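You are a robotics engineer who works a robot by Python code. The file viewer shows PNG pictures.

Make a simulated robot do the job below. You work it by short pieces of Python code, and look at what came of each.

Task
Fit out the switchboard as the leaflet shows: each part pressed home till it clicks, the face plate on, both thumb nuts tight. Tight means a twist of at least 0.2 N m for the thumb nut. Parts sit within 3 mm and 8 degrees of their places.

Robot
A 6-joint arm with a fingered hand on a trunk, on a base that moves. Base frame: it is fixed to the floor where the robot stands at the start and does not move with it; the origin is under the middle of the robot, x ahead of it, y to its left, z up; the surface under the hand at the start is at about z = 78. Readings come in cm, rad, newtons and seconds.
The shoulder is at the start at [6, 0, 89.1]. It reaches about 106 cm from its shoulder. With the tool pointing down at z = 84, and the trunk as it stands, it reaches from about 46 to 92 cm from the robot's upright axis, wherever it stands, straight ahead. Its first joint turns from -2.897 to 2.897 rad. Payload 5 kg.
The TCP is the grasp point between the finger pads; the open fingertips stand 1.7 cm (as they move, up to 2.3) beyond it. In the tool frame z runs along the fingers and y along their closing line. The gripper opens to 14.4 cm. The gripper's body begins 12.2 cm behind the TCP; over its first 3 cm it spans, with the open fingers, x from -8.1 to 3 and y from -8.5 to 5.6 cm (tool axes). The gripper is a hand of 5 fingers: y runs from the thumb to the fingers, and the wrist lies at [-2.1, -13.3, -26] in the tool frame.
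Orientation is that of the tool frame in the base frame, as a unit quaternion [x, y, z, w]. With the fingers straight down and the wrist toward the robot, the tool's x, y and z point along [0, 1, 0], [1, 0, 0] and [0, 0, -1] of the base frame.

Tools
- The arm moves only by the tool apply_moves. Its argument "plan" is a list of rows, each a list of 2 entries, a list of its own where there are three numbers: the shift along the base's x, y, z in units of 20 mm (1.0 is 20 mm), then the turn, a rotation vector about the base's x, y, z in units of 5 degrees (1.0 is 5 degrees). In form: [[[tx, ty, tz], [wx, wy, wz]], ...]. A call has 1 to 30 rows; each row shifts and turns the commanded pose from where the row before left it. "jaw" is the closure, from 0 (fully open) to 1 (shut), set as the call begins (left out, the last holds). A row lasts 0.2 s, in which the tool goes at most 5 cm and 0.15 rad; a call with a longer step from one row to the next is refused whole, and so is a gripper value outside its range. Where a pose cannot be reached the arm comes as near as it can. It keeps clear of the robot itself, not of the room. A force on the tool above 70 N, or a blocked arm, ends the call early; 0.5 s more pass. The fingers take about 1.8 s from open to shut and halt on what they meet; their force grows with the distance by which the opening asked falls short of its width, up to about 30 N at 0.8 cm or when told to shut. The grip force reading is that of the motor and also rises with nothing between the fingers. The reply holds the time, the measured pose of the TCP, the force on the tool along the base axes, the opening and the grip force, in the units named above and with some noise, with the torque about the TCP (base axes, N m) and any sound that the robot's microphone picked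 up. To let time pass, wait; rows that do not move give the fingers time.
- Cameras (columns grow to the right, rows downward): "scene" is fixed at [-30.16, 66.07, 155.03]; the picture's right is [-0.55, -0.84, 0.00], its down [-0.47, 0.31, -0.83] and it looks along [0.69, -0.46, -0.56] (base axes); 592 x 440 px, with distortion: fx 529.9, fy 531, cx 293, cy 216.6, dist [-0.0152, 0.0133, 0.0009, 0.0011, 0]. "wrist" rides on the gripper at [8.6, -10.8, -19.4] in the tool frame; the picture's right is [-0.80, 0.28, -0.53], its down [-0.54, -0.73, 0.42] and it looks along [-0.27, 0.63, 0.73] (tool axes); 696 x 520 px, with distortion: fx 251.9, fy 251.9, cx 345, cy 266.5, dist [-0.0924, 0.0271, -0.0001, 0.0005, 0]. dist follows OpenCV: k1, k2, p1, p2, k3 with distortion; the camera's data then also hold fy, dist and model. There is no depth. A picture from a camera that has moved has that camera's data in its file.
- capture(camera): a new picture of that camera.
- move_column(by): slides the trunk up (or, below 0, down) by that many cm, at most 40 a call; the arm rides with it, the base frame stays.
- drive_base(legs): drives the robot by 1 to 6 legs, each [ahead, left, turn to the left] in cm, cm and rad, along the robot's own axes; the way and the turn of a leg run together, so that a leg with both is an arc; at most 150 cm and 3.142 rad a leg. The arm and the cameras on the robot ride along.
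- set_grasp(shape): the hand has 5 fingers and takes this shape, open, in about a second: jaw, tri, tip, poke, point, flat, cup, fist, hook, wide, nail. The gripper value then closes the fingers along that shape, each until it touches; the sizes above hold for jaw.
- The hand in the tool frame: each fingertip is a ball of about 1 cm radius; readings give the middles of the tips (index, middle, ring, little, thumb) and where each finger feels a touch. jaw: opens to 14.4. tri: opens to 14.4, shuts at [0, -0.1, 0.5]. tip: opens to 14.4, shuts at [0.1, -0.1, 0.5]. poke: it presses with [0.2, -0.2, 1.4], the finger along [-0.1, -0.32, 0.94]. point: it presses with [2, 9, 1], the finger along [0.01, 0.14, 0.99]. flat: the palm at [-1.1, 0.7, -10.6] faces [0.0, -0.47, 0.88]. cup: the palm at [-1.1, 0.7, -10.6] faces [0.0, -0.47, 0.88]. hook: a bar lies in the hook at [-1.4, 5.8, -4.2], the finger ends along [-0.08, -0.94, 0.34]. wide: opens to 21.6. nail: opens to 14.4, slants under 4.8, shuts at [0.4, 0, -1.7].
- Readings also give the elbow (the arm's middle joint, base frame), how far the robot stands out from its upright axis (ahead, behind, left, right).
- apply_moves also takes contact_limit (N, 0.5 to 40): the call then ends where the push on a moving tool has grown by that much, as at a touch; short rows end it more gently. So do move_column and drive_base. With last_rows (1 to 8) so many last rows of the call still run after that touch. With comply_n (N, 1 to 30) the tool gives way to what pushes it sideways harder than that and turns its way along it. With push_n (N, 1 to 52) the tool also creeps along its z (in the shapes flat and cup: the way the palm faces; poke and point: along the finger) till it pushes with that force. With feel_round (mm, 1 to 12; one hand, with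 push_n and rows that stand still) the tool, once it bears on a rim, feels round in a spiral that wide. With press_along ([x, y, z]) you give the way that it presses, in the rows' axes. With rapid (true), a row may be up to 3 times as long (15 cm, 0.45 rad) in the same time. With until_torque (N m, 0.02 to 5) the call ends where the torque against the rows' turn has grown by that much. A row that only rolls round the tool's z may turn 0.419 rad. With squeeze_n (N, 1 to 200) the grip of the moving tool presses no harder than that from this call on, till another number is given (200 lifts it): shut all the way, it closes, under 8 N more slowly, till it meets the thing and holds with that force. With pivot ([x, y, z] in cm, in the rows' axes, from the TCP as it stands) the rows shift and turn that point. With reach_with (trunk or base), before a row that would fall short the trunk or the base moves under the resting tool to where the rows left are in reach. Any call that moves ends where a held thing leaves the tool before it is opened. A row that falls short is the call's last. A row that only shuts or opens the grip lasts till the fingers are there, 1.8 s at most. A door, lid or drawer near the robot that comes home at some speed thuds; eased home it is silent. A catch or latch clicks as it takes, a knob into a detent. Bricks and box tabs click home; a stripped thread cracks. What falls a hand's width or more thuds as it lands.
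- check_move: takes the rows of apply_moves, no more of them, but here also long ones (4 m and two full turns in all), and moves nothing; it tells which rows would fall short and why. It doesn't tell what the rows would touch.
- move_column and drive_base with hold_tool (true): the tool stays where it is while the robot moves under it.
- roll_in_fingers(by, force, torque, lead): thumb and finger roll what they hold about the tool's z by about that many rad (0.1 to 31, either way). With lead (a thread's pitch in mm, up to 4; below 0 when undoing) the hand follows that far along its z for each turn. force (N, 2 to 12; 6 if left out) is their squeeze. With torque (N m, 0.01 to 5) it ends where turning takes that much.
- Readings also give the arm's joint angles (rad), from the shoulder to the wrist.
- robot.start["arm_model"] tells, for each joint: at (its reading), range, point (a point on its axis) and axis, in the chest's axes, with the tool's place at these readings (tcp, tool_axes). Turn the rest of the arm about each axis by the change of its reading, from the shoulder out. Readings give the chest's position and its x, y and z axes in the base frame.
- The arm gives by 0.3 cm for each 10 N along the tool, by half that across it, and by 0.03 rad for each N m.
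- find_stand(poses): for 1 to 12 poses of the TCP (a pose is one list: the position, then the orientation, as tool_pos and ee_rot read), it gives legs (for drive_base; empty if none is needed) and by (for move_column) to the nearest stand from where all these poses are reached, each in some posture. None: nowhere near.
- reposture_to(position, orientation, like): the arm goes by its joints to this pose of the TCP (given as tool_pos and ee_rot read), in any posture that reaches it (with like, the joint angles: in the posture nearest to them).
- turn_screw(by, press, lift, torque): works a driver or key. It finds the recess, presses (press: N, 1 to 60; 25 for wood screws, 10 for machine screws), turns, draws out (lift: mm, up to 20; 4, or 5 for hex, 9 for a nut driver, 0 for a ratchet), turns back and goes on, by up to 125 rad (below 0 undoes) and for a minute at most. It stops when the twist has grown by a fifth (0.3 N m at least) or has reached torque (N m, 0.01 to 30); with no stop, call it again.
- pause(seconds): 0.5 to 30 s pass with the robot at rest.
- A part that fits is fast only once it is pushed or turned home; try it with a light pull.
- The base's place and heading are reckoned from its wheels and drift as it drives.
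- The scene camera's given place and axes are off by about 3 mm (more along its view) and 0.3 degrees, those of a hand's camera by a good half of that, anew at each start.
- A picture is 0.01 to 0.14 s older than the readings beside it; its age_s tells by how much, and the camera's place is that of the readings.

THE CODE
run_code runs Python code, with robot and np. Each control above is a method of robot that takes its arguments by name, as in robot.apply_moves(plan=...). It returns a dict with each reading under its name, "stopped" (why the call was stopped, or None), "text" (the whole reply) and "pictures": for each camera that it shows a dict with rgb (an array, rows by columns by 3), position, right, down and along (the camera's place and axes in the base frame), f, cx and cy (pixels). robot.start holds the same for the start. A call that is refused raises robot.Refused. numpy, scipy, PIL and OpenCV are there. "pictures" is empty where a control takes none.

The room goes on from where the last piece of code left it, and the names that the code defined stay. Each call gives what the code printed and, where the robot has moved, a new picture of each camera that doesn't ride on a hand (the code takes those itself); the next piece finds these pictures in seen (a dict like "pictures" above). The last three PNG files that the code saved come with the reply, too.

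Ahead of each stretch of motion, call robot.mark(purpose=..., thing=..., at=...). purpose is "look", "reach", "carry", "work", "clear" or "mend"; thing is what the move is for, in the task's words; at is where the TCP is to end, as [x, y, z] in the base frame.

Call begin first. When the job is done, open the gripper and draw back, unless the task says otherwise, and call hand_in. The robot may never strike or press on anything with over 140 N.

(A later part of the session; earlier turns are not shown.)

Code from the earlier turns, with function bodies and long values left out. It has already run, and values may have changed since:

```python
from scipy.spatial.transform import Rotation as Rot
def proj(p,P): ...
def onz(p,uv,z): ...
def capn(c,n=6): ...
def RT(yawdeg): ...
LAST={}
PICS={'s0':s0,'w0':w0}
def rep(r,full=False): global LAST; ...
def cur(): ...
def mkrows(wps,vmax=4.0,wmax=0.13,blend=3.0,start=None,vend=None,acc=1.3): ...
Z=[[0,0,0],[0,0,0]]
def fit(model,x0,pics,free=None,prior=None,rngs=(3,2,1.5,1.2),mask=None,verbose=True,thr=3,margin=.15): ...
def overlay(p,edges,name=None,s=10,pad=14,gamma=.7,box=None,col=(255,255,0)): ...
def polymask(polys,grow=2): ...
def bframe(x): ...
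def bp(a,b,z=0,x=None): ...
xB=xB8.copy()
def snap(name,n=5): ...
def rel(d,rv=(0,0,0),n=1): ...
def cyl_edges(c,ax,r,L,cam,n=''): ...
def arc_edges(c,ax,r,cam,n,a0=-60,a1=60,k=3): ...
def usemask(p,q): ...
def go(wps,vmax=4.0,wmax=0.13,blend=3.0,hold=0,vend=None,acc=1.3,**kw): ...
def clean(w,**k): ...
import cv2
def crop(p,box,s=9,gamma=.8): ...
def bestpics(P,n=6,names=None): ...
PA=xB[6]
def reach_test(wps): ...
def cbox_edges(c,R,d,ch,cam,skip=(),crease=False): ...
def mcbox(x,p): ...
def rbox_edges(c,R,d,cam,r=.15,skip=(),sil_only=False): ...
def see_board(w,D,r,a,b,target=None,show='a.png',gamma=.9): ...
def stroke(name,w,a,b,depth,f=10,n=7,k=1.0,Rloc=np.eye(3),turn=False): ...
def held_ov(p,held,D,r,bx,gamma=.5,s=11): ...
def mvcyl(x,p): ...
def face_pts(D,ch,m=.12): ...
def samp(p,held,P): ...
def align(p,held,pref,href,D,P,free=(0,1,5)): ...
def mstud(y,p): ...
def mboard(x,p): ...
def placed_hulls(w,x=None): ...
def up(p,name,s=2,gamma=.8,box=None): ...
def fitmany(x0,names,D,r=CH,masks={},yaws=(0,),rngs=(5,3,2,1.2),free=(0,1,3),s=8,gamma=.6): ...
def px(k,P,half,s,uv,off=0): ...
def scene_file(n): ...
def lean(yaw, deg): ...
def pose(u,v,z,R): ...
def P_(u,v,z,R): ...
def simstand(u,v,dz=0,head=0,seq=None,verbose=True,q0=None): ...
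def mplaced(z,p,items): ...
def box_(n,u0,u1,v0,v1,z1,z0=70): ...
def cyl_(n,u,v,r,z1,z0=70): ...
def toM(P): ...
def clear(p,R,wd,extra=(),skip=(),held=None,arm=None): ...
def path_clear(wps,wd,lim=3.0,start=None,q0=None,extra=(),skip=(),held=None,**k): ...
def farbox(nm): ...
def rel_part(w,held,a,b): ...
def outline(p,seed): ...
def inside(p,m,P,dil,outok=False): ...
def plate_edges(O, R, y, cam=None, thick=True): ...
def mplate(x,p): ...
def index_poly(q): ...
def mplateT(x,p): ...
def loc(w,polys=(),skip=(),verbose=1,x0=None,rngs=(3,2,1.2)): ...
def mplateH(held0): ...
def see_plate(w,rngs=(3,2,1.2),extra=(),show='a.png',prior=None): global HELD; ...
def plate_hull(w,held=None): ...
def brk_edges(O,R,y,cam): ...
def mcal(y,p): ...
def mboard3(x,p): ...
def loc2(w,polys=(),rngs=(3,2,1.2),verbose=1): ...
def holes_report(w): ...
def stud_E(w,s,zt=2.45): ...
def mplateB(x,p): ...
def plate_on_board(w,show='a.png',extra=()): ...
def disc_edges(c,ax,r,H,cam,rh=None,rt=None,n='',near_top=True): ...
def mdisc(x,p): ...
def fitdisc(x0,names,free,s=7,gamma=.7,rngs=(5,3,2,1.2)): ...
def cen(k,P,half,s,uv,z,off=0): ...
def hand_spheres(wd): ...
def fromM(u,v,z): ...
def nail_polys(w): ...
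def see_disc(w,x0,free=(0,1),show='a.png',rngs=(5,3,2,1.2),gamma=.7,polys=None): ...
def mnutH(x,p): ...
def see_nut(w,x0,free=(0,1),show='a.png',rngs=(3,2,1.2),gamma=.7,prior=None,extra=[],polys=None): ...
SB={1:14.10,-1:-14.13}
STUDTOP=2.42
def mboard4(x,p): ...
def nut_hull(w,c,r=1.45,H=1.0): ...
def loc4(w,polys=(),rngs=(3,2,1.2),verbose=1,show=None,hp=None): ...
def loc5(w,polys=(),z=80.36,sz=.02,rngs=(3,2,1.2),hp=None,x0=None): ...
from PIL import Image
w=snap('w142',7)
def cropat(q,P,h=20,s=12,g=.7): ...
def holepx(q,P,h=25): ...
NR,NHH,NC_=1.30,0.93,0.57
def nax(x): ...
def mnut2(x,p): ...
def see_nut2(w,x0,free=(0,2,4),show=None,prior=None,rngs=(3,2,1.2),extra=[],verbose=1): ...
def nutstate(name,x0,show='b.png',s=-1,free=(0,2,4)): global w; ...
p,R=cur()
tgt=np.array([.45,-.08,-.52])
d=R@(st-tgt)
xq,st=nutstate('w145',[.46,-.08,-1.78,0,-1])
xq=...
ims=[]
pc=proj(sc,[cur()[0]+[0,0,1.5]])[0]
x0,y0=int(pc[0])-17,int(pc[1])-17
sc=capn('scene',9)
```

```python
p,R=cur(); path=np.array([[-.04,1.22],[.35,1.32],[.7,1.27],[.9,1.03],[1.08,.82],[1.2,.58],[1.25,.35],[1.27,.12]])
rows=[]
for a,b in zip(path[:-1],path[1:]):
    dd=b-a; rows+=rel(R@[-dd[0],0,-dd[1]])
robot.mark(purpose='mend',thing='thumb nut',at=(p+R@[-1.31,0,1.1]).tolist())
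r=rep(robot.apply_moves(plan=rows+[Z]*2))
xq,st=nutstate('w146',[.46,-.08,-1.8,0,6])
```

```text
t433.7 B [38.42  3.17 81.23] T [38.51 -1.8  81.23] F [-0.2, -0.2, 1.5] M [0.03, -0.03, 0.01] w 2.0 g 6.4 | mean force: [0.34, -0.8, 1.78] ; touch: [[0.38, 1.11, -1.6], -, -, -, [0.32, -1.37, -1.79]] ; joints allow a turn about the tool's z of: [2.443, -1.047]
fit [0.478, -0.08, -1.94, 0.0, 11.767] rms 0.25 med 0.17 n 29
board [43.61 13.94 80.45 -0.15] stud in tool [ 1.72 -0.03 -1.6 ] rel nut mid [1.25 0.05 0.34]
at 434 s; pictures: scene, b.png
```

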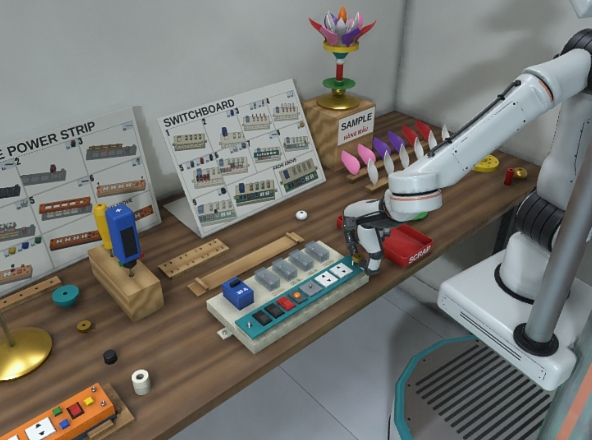

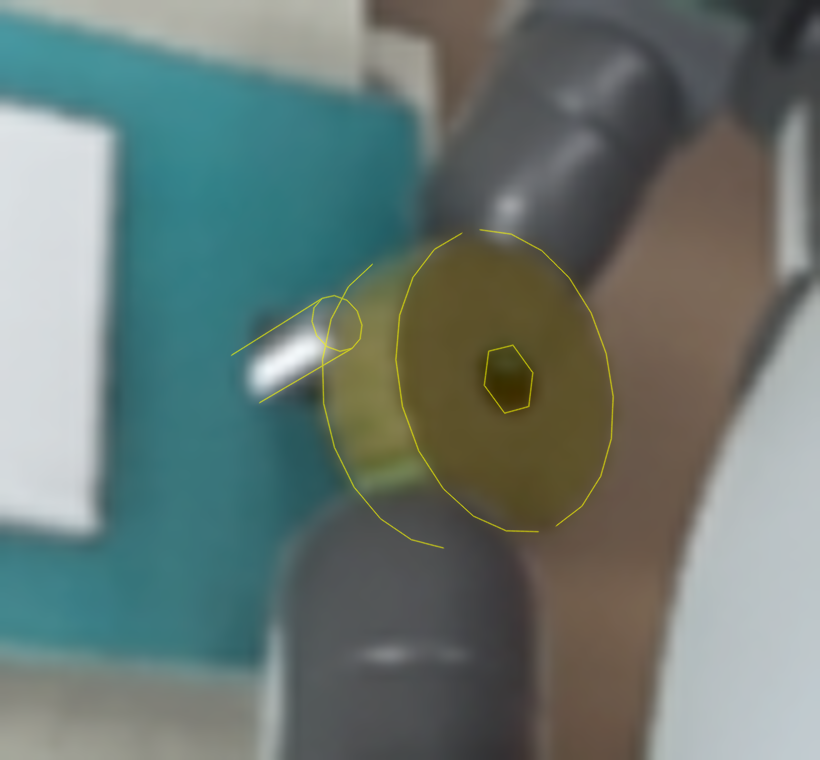

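```python
p,R=cur()
robot.mark(purpose='mend',thing='thumb nut',at=(p+[0,0,1.6]).tolist())
r=rep(robot.apply_moves(plan=rel([0,0,1.6],n=2)))
xq,st=nutstate('w147',[.46,-.08,-1.75,0,0])
```

```text
t434.5 B [38.51  2.98 82.83] T [38.57 -2.   82.83] F [-0.1, -0.4, 0.1] M [0.0, 0.0, -0.01] w 1.97 g 6.1 | touch: [[0.29, 1.09, -1.69], -, -, -, [0.4, -1.42, -1.78]] ; joints allow a turn about the tool's z of: [2.443, -1.047]
fit [0.487, -0.08, -1.821, 0.0, -13.747] rms 0.36 med 0.22 n 33
board [43.62 13.91 80.42 -0.01] stud in tool [ 1.82 -0.07  0.01] rel nut mid [1.33 0.01 1.83]
at 434 s; pictures: scene, b.png
```

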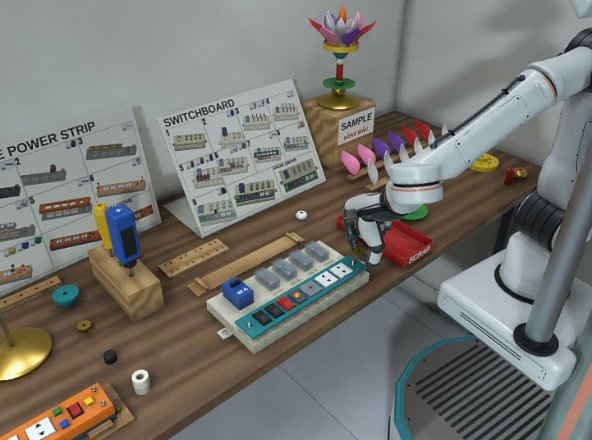

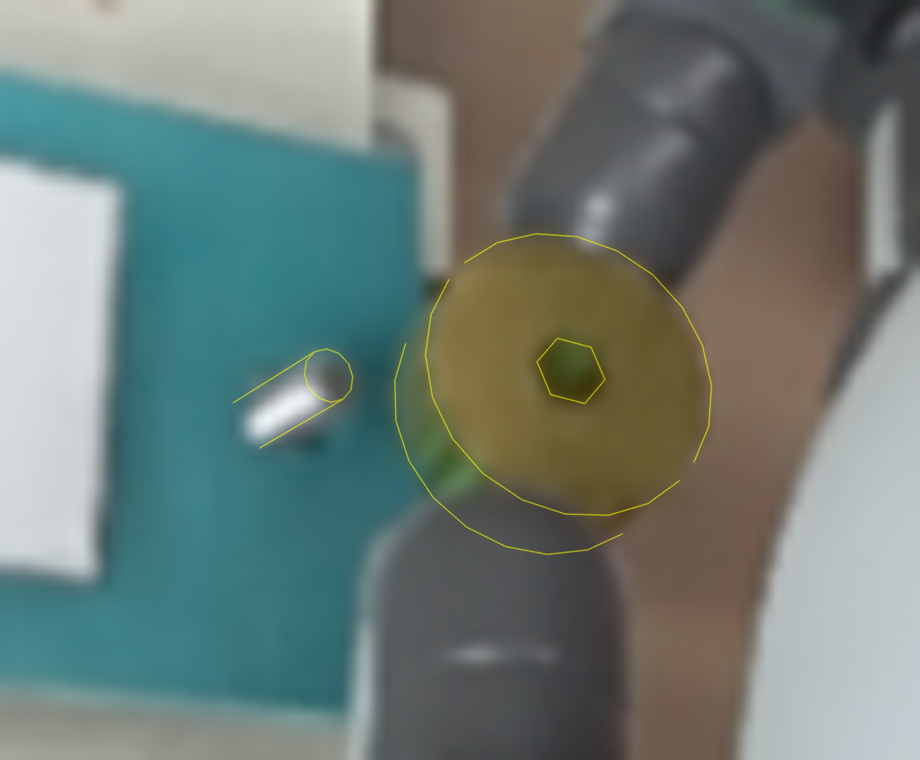

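```python
p,R=cur()
robot.mark(purpose='mend',thing='thumb nut',at=(p+[0,0,-.15]).tolist())
r=rep(robot.apply_moves(plan=rel(R@[0,0,1.0],n=1)+rel(R@[-.05,0,.76],n=3)+[Z]*2+rel(R@[.05,0,-1.6],n=2),squeeze_n=4))
xq,st=nutstate('w148',[.46,-.08,-1.78,0,-3])
```

```text
t436.4 B [38.53  3.15 82.8 ] T [38.61 -1.84 82.8 ] F [0.0, -0.1, 0.1] M [-0.03, 0.01, -0.01] w 1.9 g 4.1 | touch: [[0.32, 1.09, -1.59], -, -, -, [0.24, -1.4, -1.71]] ; joints allow a turn about the tool's z of: [2.443, -1.047]
fit [0.416, -0.08, -1.638, 0.0, -12.019] rms 0.33 med 0.22 n 43
board [43.7  13.95 80.52 -0.24] stud in tool [ 1.72 -0.08 -0.11] rel nut mid [ 1.31 -0.    1.53]
at 436 s; pictures: scene, b.png
```

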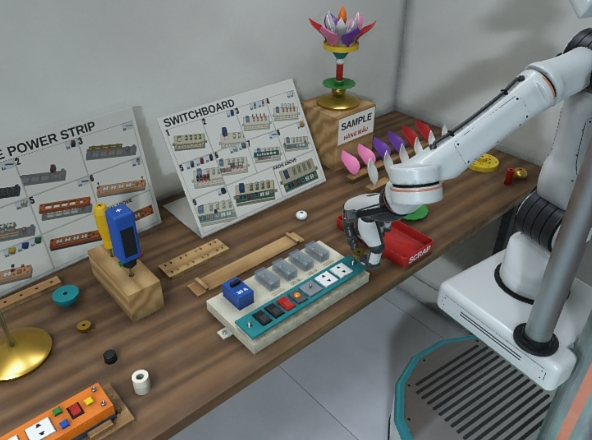

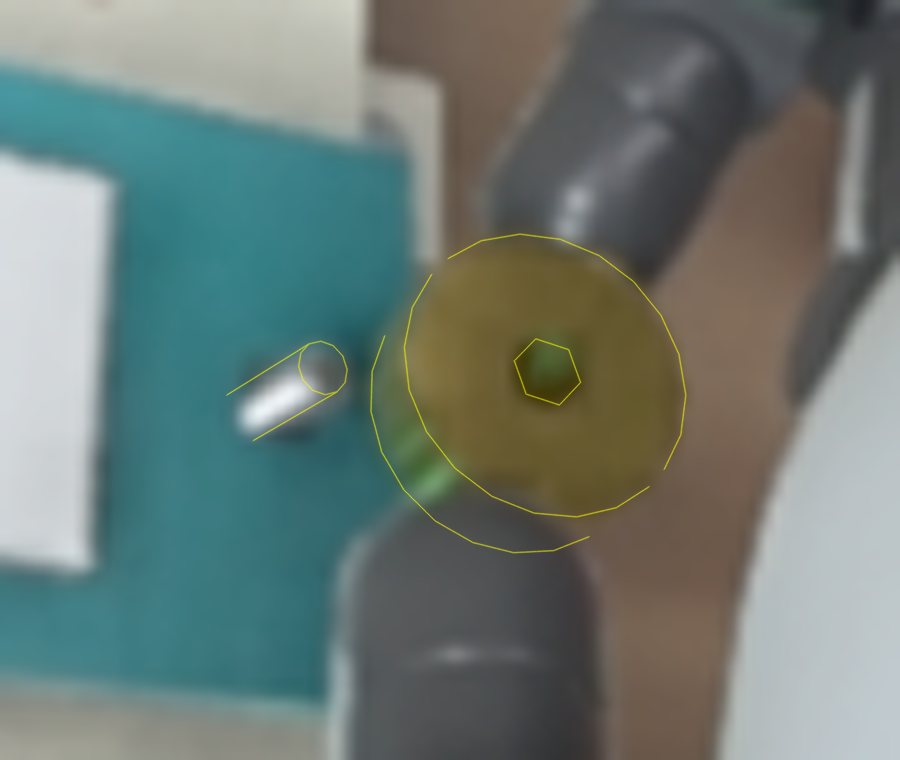

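```python
def stud_E2(x,p,s,da=0,db=0,zt=STUDTOP,r=.29):
    O,R=bframe(x); c=O+R@[PA+da,SB[s]+db,0]; ax=R[:,2]
    return cyl_edges(c+ax*(zt+1.29)/2,ax,r,zt-1.29,p['position'])+arc_edges(c+ax*zt,ax,r,p['position'],'t',0,360,16)
ims=[]
for nm in ['w143','w147','w148']:
    q=PICS[nm]; pc=proj(q,[bp(PA,SB[-1],1.9,q['xB'])])[0]; h=12; s=16
    x0,y0=int(pc[0])-h,int(pc[1])-h
    c=q['rgb'][y0:y0+2*h,x0:x0+2*h].astype(float)
    a=cv2.resize((255*(c/255)**.6),None,fx=s,fy=s,interpolation=cv2.INTER_CUBIC).clip(0,255).astype(np.uint8)
    ch=c[...,0]/(c[...,1]+c[...,2]+1)*2; ch=cv2.resize(ch,None,fx=s,fy=s,interpolation=cv2.INTER_CUBIC); b=np.dstack([(255*(ch-.3)/.8).clip(0,255)]*3).astype(np.uint8)
    for im in (a,b):
        for e in stud_E2(q['xB'],q,-1):
            pp=proj(q,[e[1]])[0]; cv2.circle(im,(int((pp[0]-x0+.5)*s),int((pp[1]-y0+.5)*s)),2,(255,255,0) if im is a else (255,0,0),-1)
    ims.append(np.vstack([a,b]))
Image.fromarray(np.hstack(ims)).save('a.png')
```

```text
at 436 s; pictures: a.png
```

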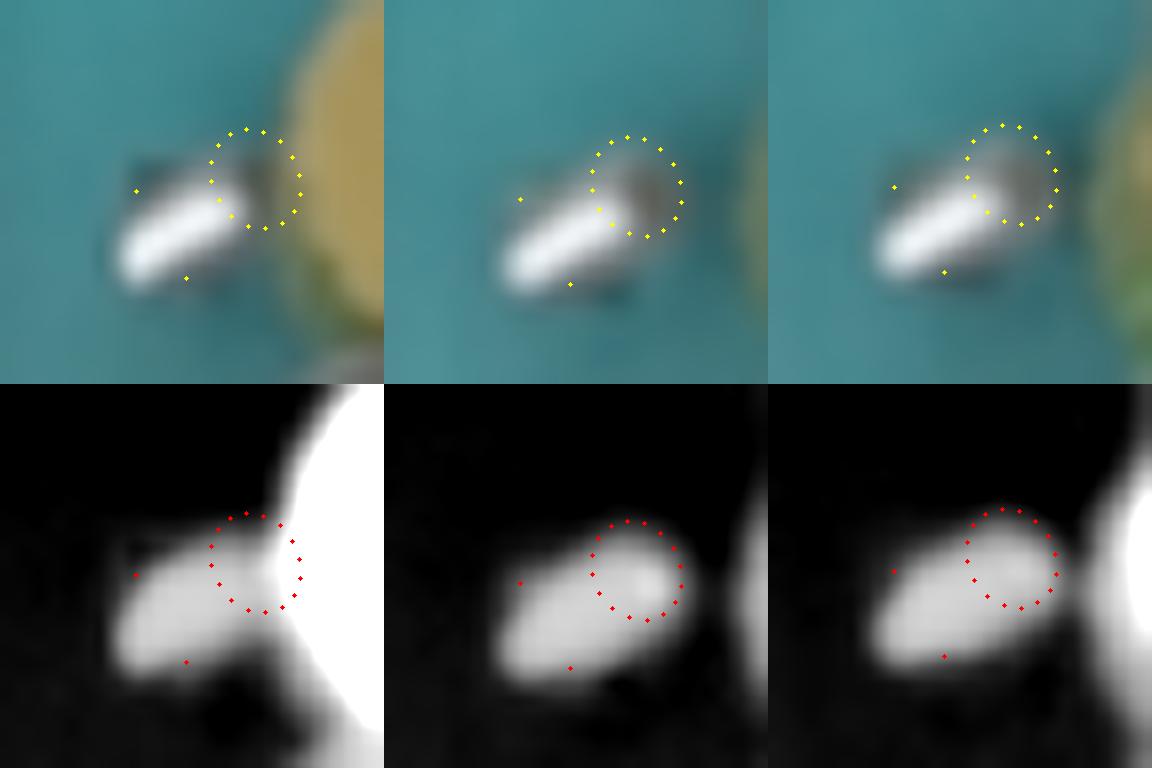

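```python
ds=[]
for nm,o in (('w147',(4,12)),('w148',(3,9)),('w143',(2,11))):
    q=PICS[nm]; S=bp(PA,SB[-1],STUDTOP,q['xB']); u=proj(q,[S])[0]+np.array(o)/16
    ds.append(bframe(q['xB'])[1].T@(np.ravel(onz(q,u,S[2]))-S))
ds=np.mean(ds,0); print(ds)
SD={-1:ds[:2],1:np.zeros(2)}
def studP(x,s): return bp(PA+SD[s][0],SB[s]+SD[s][1],STUDTOP,x)
def nutstate(name,x0,show='b.png',s=-1,free=(0,2,4)):
    global w
    w=snap(name,7); P,R=w['tool']
    x=loc5(w,[nut_hull(w,P+R@[.5,-.08,-1.2])],sz=.15); S=studP(x,s)
    xq=see_nut2(w,x0,free=free,show=show,extra=stud_E2(x,w,s,*SD[s]))
    mid=P+R@xq[:3]; ax=R@nax(xq); mouth=mid-ax*1.03
    print('board',x[:4],'| stud-mid',(S-mid).round(3),'stud-mouth',(S-mouth).round(3),'nut axis tilt',np.degrees(ax[:2]).round(1)); return xq,S-mid,S-mouth
P,R=w['tool']; S=studP(w['xB'],-1); mid=P+R@xq[:3]; d=S+[0,0,1.38]-mid; print(d)
p,R=cur(); rv=R[:,1]*12; piv=(R@xq[:3]).tolist()
rows=rel(d,rv,3); print(robot.check_move(plan=rows)['text'][:60])
robot.mark(purpose='carry',thing='thumb nut',at=(p+d).tolist())
r=rep(robot.apply_moves(plan=rows,pivot=piv,squeeze_n=6))
xq,dm,dmo=nutstate('w149',xq)
```

```text
[-0.06 -0.02  0.  ]
[ 0.26  1.24 -0.15]
every row is in reach
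fingertips at the last pose, as now be
t437.4 B [38.87  4.74 82.42] T [39.16 -0.31 82.42] F [0.9, 0.2, -1.0] M [-0.01, 0.0, -0.01] w 1.93 g 6.0 | touch: [[0.4, 1.11, -1.49], -, -, -, [0.41, -1.3, -1.65]] ; joints allow a turn about the tool's z of: [2.443, -1.047]
fit [0.524, -0.08, -1.732, 0.0, -9.555] rms 0.39 med 0.21 n 37
board [43.57 13.99 80.37 -0.13] | stud-mid [ 0.02 -0.12 -1.5 ] stud-mouth [ 0.   -0.16 -0.47] nut axis tilt [-0.8 -2.2]
at 437 s; pictures: scene, b.png
```

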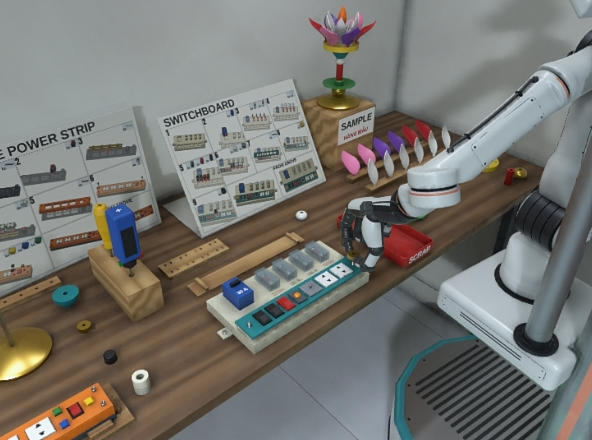

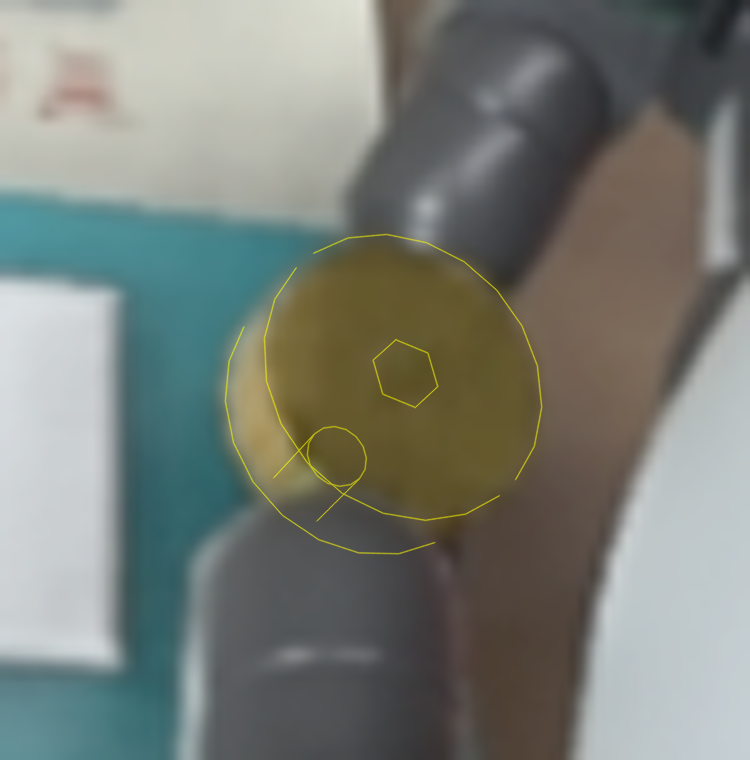

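```python
ims=[]
for nm,ty in [('w141',0),('w143',-25),('w146',11),('w147',-13),('w148',-12),('w149',-10)]:
    q=PICS[nm]; print(nm)
    for tx in (0,-8,8):
        x=see_nut2(q,[.47,-.08,-1.72,tx,ty],free=(0,2,3,4),rngs=(2,1.5,1.0))
    h=20;s=9; pc=np.array([345,311]); x0,y0=pc-h
    im=cv2.resize((255*(q['rgb'][y0:y0+2*h,x0:x0+2*h]/200.).clip(0,1)**.7).astype(np.uint8),None,fx=s,fy=s,interpolation=cv2.INTER_CUBIC)
    for e in mnut2(x,q):
        pp=proj(q,[e[1]])[0]; cv2.circle(im,(int((pp[0]-x0+.5)*s),int((pp[1]-y0+.5)*s)),1,(255,255,0),-1)
    ims.append(im)
Image.fromarray(np.vstack([np.hstack(ims[:3]),np.hstack(ims[3:])])).save('a.png')
print(LAST['fingertips'])
```

```text
w141
fit [0.432, -0.08, -1.655, 0.848, 0.125] rms 0.28 med 0.12 n 37
fit [0.432, -0.08, -1.655, 0.982, -0.166] rms 0.26 med 0.12 n 36
fit [0.431, -0.08, -1.66, 0.769, -0.229] rms 0.28 med 0.14 n 37
w143
fit [0.526, -0.08, -1.736, -0.095, -23.95] rms 0.24 med 0.17 n 37
fit [0.526, -0.08, -1.74, -0.322, -24.168] rms 0.21 med 0.13 n 33
fit [0.526, -0.08, -1.736, 0.066, -24.495] rms 0.17 med 0.11 n 31
w146
fit [0.48, -0.08, -1.942, 0.199, 11.611] rms 0.25 med 0.14 n 27
fit [0.483, -0.08, -1.967, -1.445, 11.893] rms 0.23 med 0.14 n 29
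fit [0.472, -0.08, -1.936, 0.523, 11.239] rms 0.27 med 0.15 n 27
w147
fit [0.509, -0.08, -1.873, -3.623, -12.951] rms 0.27 med 0.18 n 29
fit [0.497, -0.08, -1.84, -1.151, -12.616] rms 0.34 med 0.20 n 32
fit [0.489, -0.08, -1.828, -1.113, -13.462] rms 0.30 med 0.18 n 31
w148
fit [0.437, -0.08, -1.677, -1.728, -11.808] rms 0.32 med 0.23 n 42
fit [0.468, -0.08, -1.724, -4.828, -10.502] rms 0.30 med 0.16 n 40
fit [0.417, -0.08, -1.647, -0.822, -12.596] rms 0.34 med 0.23 n 42
w149
fit [0.471, -0.08, -1.664, 1.592, -9.946] rms 0.32 med 0.17 n 35
fit [0.512, -0.08, -1.712, -1.351, -7.657] rms 0.34 med 0.12 n 36
fit [0.463, -0.08, -1.664, 2.232, -10.91] rms 0.33 med 0.15 n 32
[[0.38, 1.9, -1.61], [-1.27, -0.32, -8.28], [-3.53, -0.6, -9.2], [-5.17, -0.73, -9.96], [0.27, -2.28, -1.72]]
at 437 s; pictures: a.png
```

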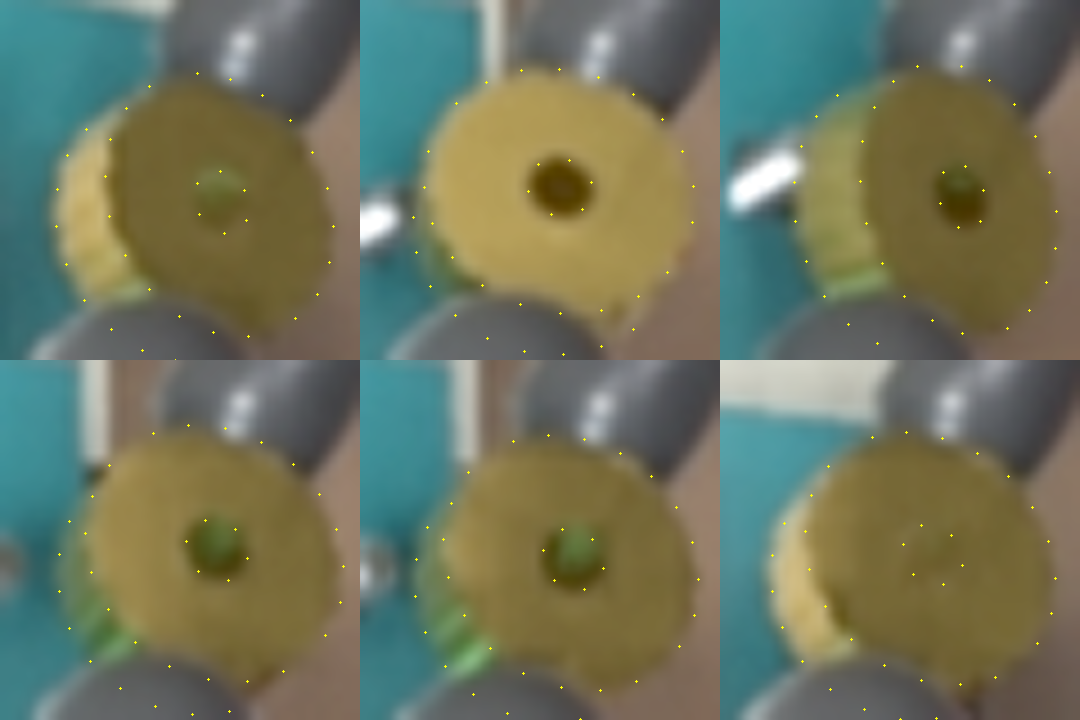

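```python
xq=see_nut2(w,[.49,-.1,-1.7,0,-10],free=(0,2,4)); P,R=w['tool']; S=studP(w['xB'],-1); mid=P+R@xq[:3]; mouth=mid-R@nax(xq)*1.03; d=S-mouth; print(d)
robot.mark(purpose='carry',thing='thumb nut',at=(cur()[0]+[d[0],d[1],-.7]).tolist())
r=rep(robot.apply_moves(plan=rel([d[0],d[1],-.15])+rel([0,0,-.9],n=7),contact_limit=1.5))
xq,dm,dmo=nutstate('w150',xq)
```

```text
fit [0.541, -0.1, -1.773, 0.0, -9.363] rms 0.38 med 0.21 n 36
[ 0.02 -0.18 -0.52]
t439.7 B [38.95  4.55 81.42] T [39.21 -0.5  81.42] F [-0.6, 1.7, -0.3] M [-0.02, 0.02, -0.02] w 1.95 g 6.1 | touch: [[0.45, 1.03, -1.57], -, -, -, [0.45, -1.36, -1.65]] ; joints allow a turn about the tool's z of: [2.443, -1.047] ; stopped in row 8: the force on the tool changed by as much as was asked; the commanded pose now lies on the row's line, as far along as the tool got
fit [0.563, -0.1, -1.737, 0.0, -10.961] rms 0.46 med 0.21 n 32
board [43.64 13.91 80.43 -0.21] | stud-mid [-0.04  0.06 -0.45] stud-mouth [-0.05  0.05  0.58] nut axis tilt [-0.3 -0.8]
at 440 s; pictures: scene, b.png
```

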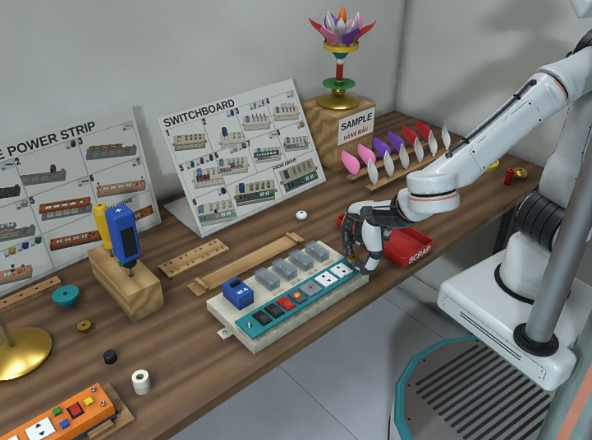

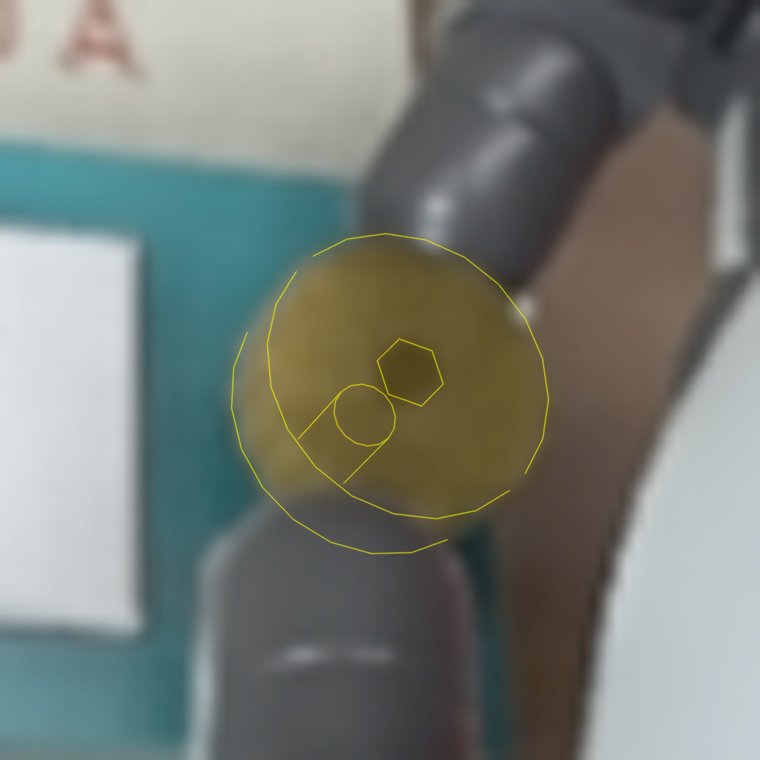

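```python
p,R=cur(); Rn=RT(3); rv=np.degrees(Rot.from_matrix(Rn@R.T).as_rotvec()); print(rv)
piv=(R@xq[:3]).tolist()
rows=rel([-.02,.06,0],rv,5)+[Z]*3; print(robot.check_move(plan=rows)['text'][:40])
robot.mark(purpose='work',thing='thumb nut',at=(p+R@xq[:3]-Rn@xq[:3]+[0,0,-.2]).tolist())
r=rep(robot.apply_moves(plan=rows,pivot=piv,push_n=2.5,press_along=[0,0,-1]))
xq,dm,dmo=nutstate('w151',[.5,-.1,-1.75,0,-1])
```

```text
[-11.79   0.49  24.68]
every row is in reach
fingertips at the 
t441.5 B [38.96  4.36 81.3 ] T [39.2  -0.69 81.3 ] F [-0.9, -0.4, 0.6] M [0.06, -0.04, -0.04] w 2.02 g 5.5 | mean force: [-1.71, 0.53, 1.45] ; touch: [[0.45, 1.11, -1.56], -, -, -, [0.43, -1.54, -1.72]] ; joints allow a turn about the tool's z of: [2.967, -0.698]
fit [0.585, -0.1, -1.938, 0.0, 0.863] rms 0.30 med 0.18 n 37
board [43.62 13.96 80.47 -0.2 ] | stud-mid [-0.06  0.02 -0.4 ] stud-mouth [-0.05  0.    0.63] nut axis tilt [ 0.2 -1.1]
at 442 s; pictures: scene, b.png
```

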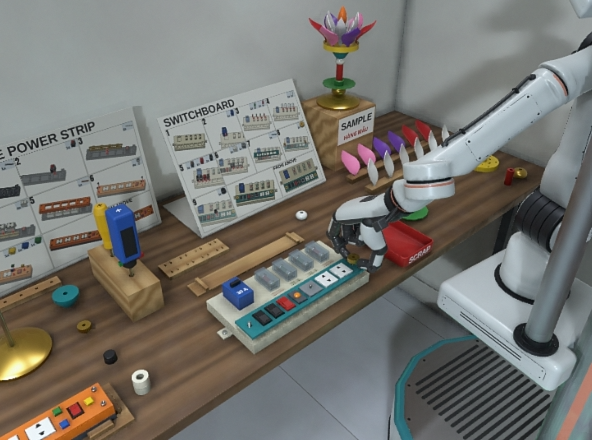

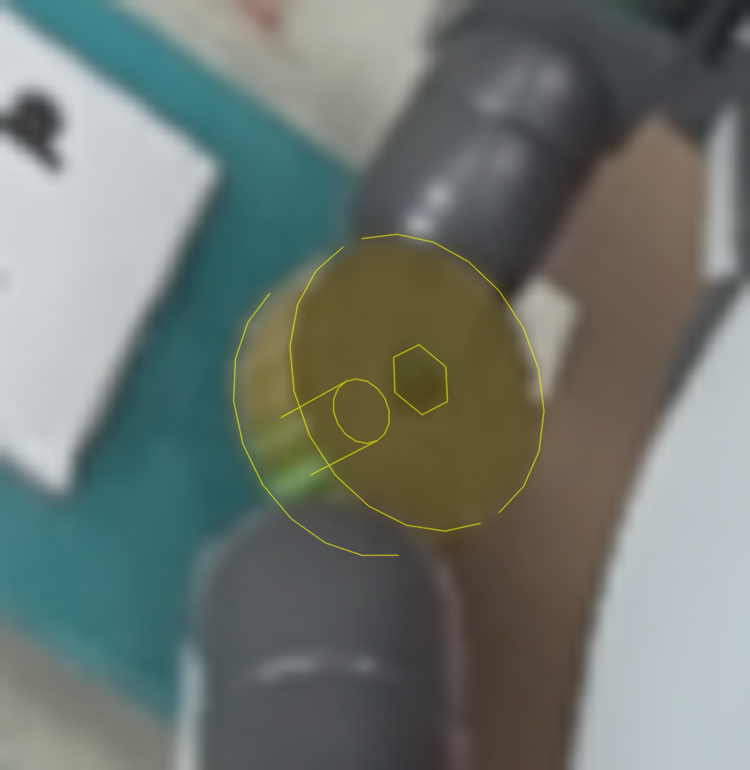

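```python
robot.mark(purpose='work',thing='thumb nut',at=(cur()[0]+[-.1,0,-.2]).tolist())
r=rep(robot.apply_moves(plan=rel([-.11,.03,0])+[Z]*2,push_n=2.5,press_along=[0,0,-1]))
r=rep(robot.roll_in_fingers(by=6.3,lead=1.0,force=6,torque=0.3))
print(r['text'])
def nutz(name,s=-1,z0=2.7,show='b.png'):
    """nut on its stud: fit only its height"""
    global w
    w=snap(name,7); P,R=w['tool']
    x=loc5(w,[nut_hull(w,bp(PA,SB[s],z0-.5))],sz=.15); O,Rb=bframe(x)
    def m(y,p): return disc_edges(O+Rb@[PA+SD[s][0]+y[1],SB[s]+SD[s][1]+y[2],y[0]-NHH/2],Rb[:,2],NR,NHH,p['position'],rh=.31)
    q=clean(w); q['mask']=polymask(nail_polys(w),1)
    y=fit(m,np.array([z0,0,0.]),[q],free=[0],mask=usemask,rngs=(4,3,2,1.2),verbose=1,margin=.02)
    overlay(w,m(y,q),show,s=10,pad=22,gamma=.7)
    mid=O+Rb@[PA+SD[s][0],SB[s]+SD[s][1],y[0]]; print('board',x[:4],'nut mid z',y[0].round(3),'in tool',R.T@(mid-P)); return y[0],R.T@(mid-P)
nutz('w152')
```

```text
t442.3 B [38.93  4.37 81.28] T [39.17 -0.68 81.28] F [1.6, 0.0, 2.3] M [0.02, -0.01, -0.07] w 2.01 g 6.1 | mean force: [0.94, -0.53, 1.36] ; touch: [[0.52, 1.14, -1.65], -, -, -, [0.49, -1.46, -1.8]] ; joints allow a turn about the tool's z of: [2.967, -0.698]
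t468.4 B [36.82  3.29 81.26] T [36.94 -1.48 81.26] F [2.9, -10.7, 5.4] M [0.26, 0.02, -0.12] w 3.63 g 0.0 | mean force: [0.88, -6.22, 2.29] ; touch: [-, -, -, -, [1.02, -3.1, -0.95]] ; fingers rolled: 1.745 ; strokes: 3 ; stopped: the twist at the wrist rose to the torque asked for
clock: 468.4
tool_pos: [36.82, 3.29, 81.26]
ee_rot: [0.99, 0.138, -0.001, -0.006]
wrist_force: [2.9, -10.7, 5.4]
mean force: [0.88, -6.22, 2.29]
moment: [0.26, 0.02, -0.12]
width: 3.63
grip_force: 0.0
shape: nail
fingertips: [[0.38, 2.8, -1.55], [-1.17, -0.56, -6.75], [-3.61, -1.01, -7.88], [-5.07, -1.24, -8.78], [0.36, -2.73, -1.91]]
touch: [-, -, -, -, [1.02, -3.1, -0.95]]
joint angles: [-1.339, 0.276, 0.0, 1.752, -0.991, 2.072, 1.991]
elbow: [22.71, -22.27, 122.03]
trunk travel left (down, up): [-30.0, 29.0]
robot x, y, heading: [13.54, -35.35, 0.008]
stands out: [31.9, 31.9, 57.3, 31.9]
chest position: [13.49, -35.5, 89.06]
chest axes: [[1.0, 0.0048, 0.0], [-0.0048, 1.0, -0.0009], [0.0, 0.0009, 1.0]]
fingers rolled: 1.745
strokes: 3
stopped: the twist at the wrist rose to the torque asked for
fit [2.778, 0.0, 0.0] rms 0.65 med 0.57 n 79
board [43.59 13.93 80.43 -0.09] nut mid z 2.778 in tool [ 2.19 -0.9  -1.98]
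at 468 s; pictures: scene, b.png
```

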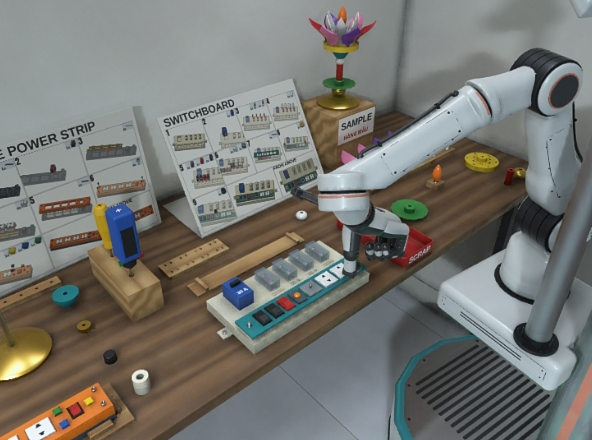

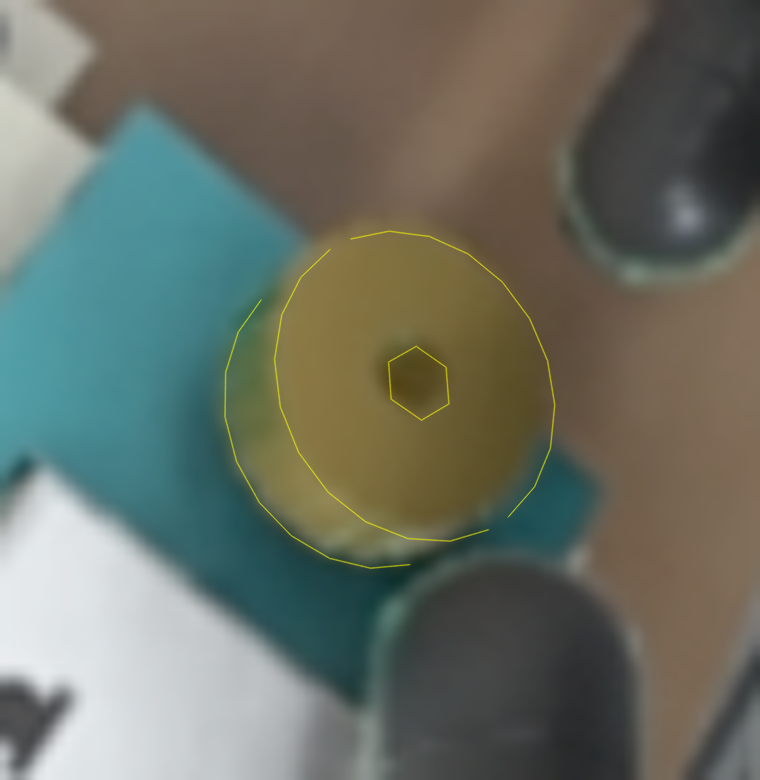

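```python
x=w['xB']; O,Rb=bframe(x); P,R=w['tool']
print('yaw',np.degrees(np.arctan2(*(Rb.T@R[:,1])[[1,0]])))
for i,t in enumerate(w['tips']): print(i,Rb.T@(P+R@t-O))
print('touch',Rb.T@(P+R@[1.02,-3.1,-.95]-O))
def mnutB(y,p,x=None):
    O,Rb=bframe(p['xB']); ax=Rb@Rot.from_rotvec(np.radians([y[3],y[4],0])).apply([0,0,1.]); return disc_edges(O+Rb@y[:3]-ax*NHH/2,ax,NR,NHH,p['position'],rh=.31)
q=clean(w); q['mask']=polymask(nail_polys(w),1); q['xB']=x
for t0 in ([0,0],[8,0],[-8,0],[0,8],[0,-8]):
    y=fit(mnutB,np.array([PA-.06,-14.15,2.75]+t0),[q],free=[0,1,3,4],mask=usemask,rngs=(3,2,1.2),verbose=1,margin=.02)
overlay(w,mnutB(y,q),'b.png',s=10,pad=22,gamma=.7)
Image.fromarray(cv2.resize(w['rgb'].astype(np.uint8),None,fx=1.6,fy=1.6,interpolation=cv2.INTER_CUBIC)).save('a.png')
```

```text
yaw -81.5491613945927
0 [ -5.81 -18.07   2.3 ]
1 [ -7.83 -15.04   7.55]
2 [-10.31 -14.97   8.68]
3 [-11.79 -14.97   9.58]
4 [ -6.64 -12.61   2.74]
touch [ -6.05 -12.13   1.78]
fit [-4.487, -14.201, 2.75, 1.017, 1.117] rms 0.34 med 0.16 n 97
fit [-4.488, -14.201, 2.75, 1.208, 1.275] rms 0.33 med 0.19 n 97
fit [-4.482, -14.2, 2.75, 0.518, 0.226] rms 0.39 med 0.21 n 98
fit [-4.488, -14.201, 2.75, 1.237, 1.737] rms 0.33 med 0.18 n 96
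fit [-4.481, -14.2, 2.75, 0.425, 0.079] rms 0.39 med 0.21 n 98
at 468 s; pictures: b.png, a.png
```

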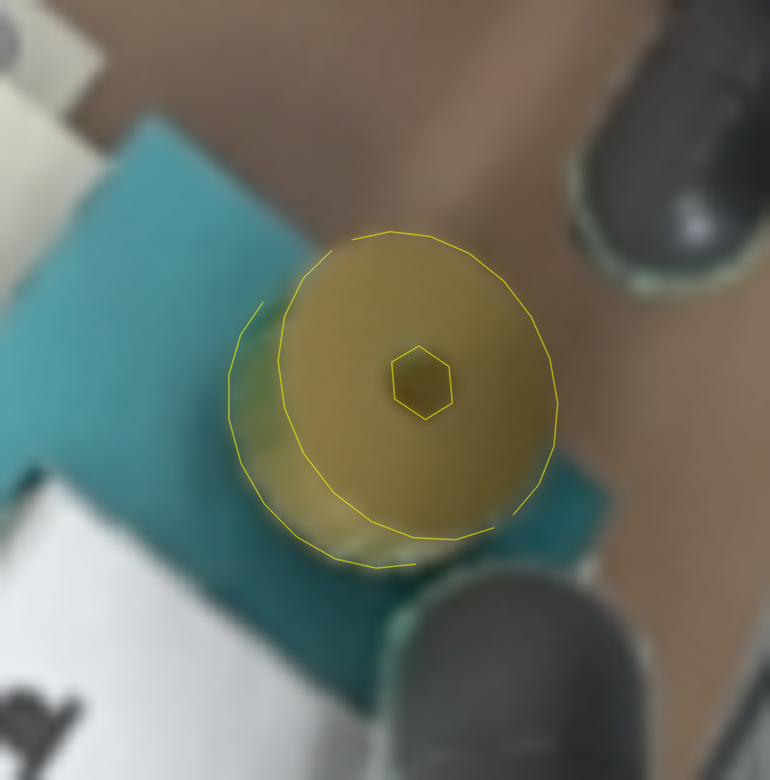

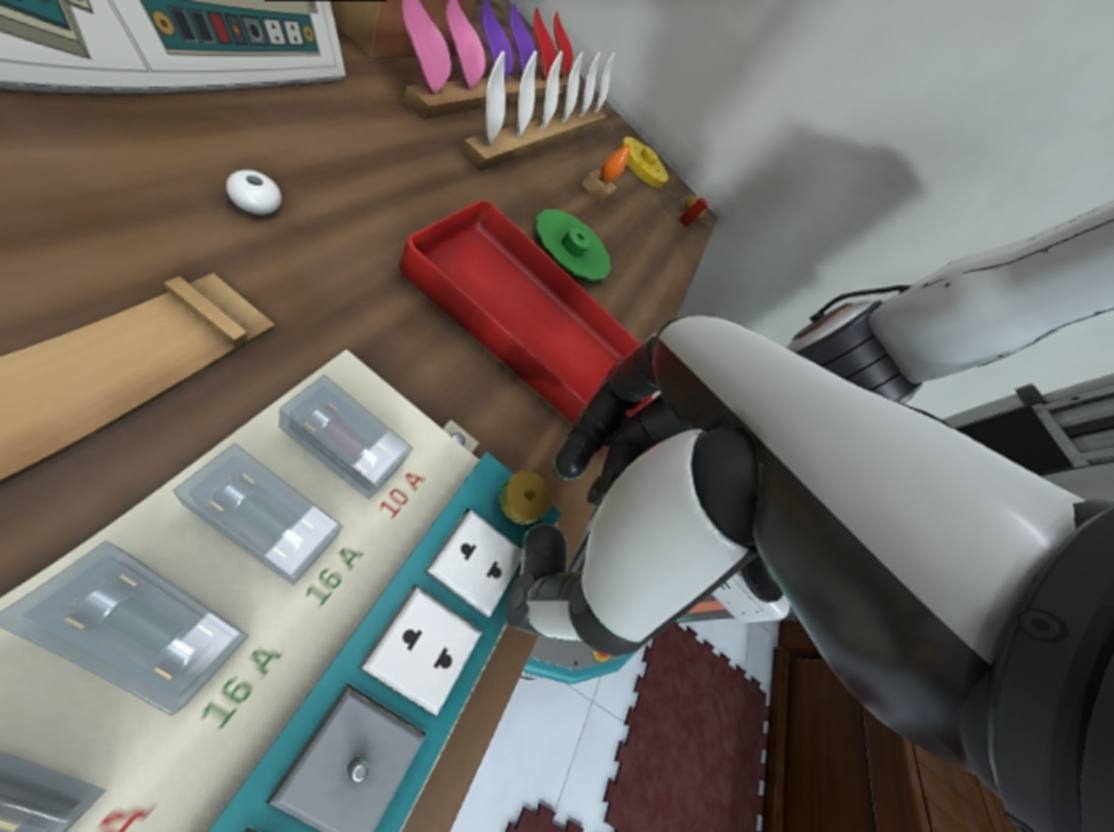

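```python
xB[:4]=np.mean([PICS[k]['xB'][:4] for k in ['w143','w144','w145','w146','w147','w148','w149','w150','w151','w152']],0); print(xB[:4])
SD[-1]=np.array([-.03,-.04])
NG=np.array([.44,-.1,-1.6])
def nutpose(s,z,yaw,x=None):
    R=RT(yaw); return bp(PA+SD[s][0],SB[s]+SD[s][1],z,xB if x is None else x)-R@NG,R
p,R=cur(); pg,Rg=nutpose(-1,2.75,2); print(p,pg)
wps=[(p+[0,0,2.4],R),(pg+[0,0,2.2],Rg),(pg,Rg)]
SHAPE='nail'
print(path_clear(wps,3.6))
rows=mkrows(wps,2.5,.14,.8,start=cur()); print(len(rows))
```

```text
[43.63 13.95 80.43 -0.15]
[36.82  3.29 81.26] [38.93  4.4  81.58]
15 rows; min q2 -0.17 min|q6| 1.12 ik 0.0; {'modules': (0.6, 5, 1), 'covers': (1.2, 1, 15), 'board': (1.5, 0, 15)}
[-1.38 -0.15  0.    2.24 -1.07  1.12  1.34]
14
at 468 s; pictures: none, as the robot has not moved
```

```python
robot.mark(purpose='mend',thing='thumb nut',at=pg.tolist())
r=go(wps,vmax=2.5,wmax=.14,blend=.8,vend=.6)
def nutB(name,s=-1,z0=2.75,show='b.png',free=(2,)):
    global w
    w=snap(name,7); P,R=w['tool']
    x=loc5(w,[nut_hull(w,bp(PA,SB[s],z0-.5))],sz=.15); O,Rb=bframe(x)
    q=clean(w); q['mask']=polymask(nail_polys(w),1); q['xB']=x
    y=fit(mnutB,np.array([PA+SD[s][0],SB[s]+SD[s][1],z0,0,0]),[q],free=list(free),mask=usemask,rngs=(4,3,2,1.2),verbose=1,margin=.02)
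    overlay(w,mnutB(y,q),show,s=10,pad=22,gamma=.7)
    mid=O+Rb@y[:3]; print('board',x[:4],'nut mid',y[:3].round(3),'in tool',R.T@(mid-P)); return y,R.T@(mid-P)
y,nt=nutB('w153')
y,nt=nutB('w153',free=(0,1))
```

```text
t471.7 B [38.64  4.48 81.62] T [38.9  -0.53 81.62] F [0.3, 0.3, -0.6] M [0.05, -0.02, 0.01] w 3.62 g 0.1 | joints allow a turn about the tool's z of: [2.967, -0.698]
fit [-4.536, -14.17, 2.798, 0.0, 0.0] rms 0.39 med 0.17 n 53
board [43.56 14.03 80.44 -0.13] nut mid [ -4.54 -14.17   2.8 ] in tool [ 0.22  0.04 -1.65]
fit [-4.508, -14.192, 2.75, 0.0, 0.0] rms 0.40 med 0.18 n 53
board [43.56 14.03 80.44 -0.13] nut mid [ -4.51 -14.19   2.75] in tool [ 0.2   0.06 -1.6 ]
at 472 s; pictures: scene, b.png
```

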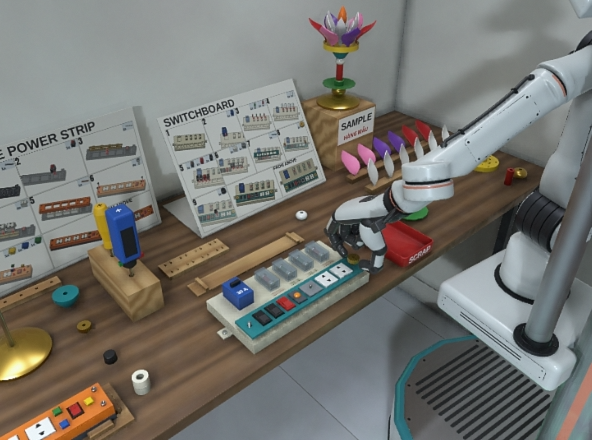

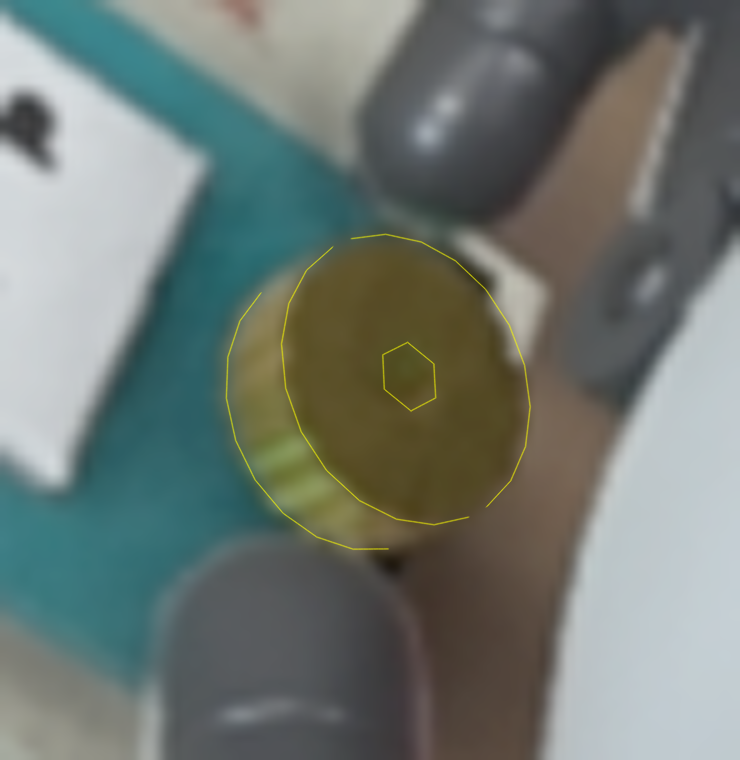

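```python
p,R=cur(); d=R@(np.array([.22,.04,-1.65])-[.42,-.03,-1.6]); print(d)
robot.mark(purpose='reach',thing='thumb nut',at=(p+d).tolist())
r=rep(robot.apply_moves(plan=rel(d)+[Z]*4,jaw=1,squeeze_n=6)); print(LAST['fingertips'])
y,nt=nutB('w154',z0=2.8)
```

```text
[ 0.1  -0.19  0.05]
t473.1 B [38.77  4.46 81.8 ] T [39.02 -0.57 81.8 ] F [1.4, 1.4, -0.2] M [-0.03, 0.01, 0.01] w 2.07 g 6.5 | mean force: [0.74, 0.04, 0.23] ; touch: [[0.3, 1.08, -1.66], -, -, -, [0.42, -1.44, -1.85]] ; joints allow a turn about the tool's z of: [2.967, -0.698]
[[0.42, 1.91, -1.59], [-1.29, -0.61, -7.43], [-3.54, -1.05, -8.31], [-5.09, -1.05, -9.29], [0.36, -2.21, -1.8]]
fit [-4.536, -14.17, 2.777, 0.0, 0.0] rms 0.29 med 0.18 n 30
board [43.68 14.   80.46 -0.07] nut mid [ -4.54 -14.17   2.78] in tool [ 0.39 -0.05 -1.6 ]
at 473 s; pictures: scene, b.png
```

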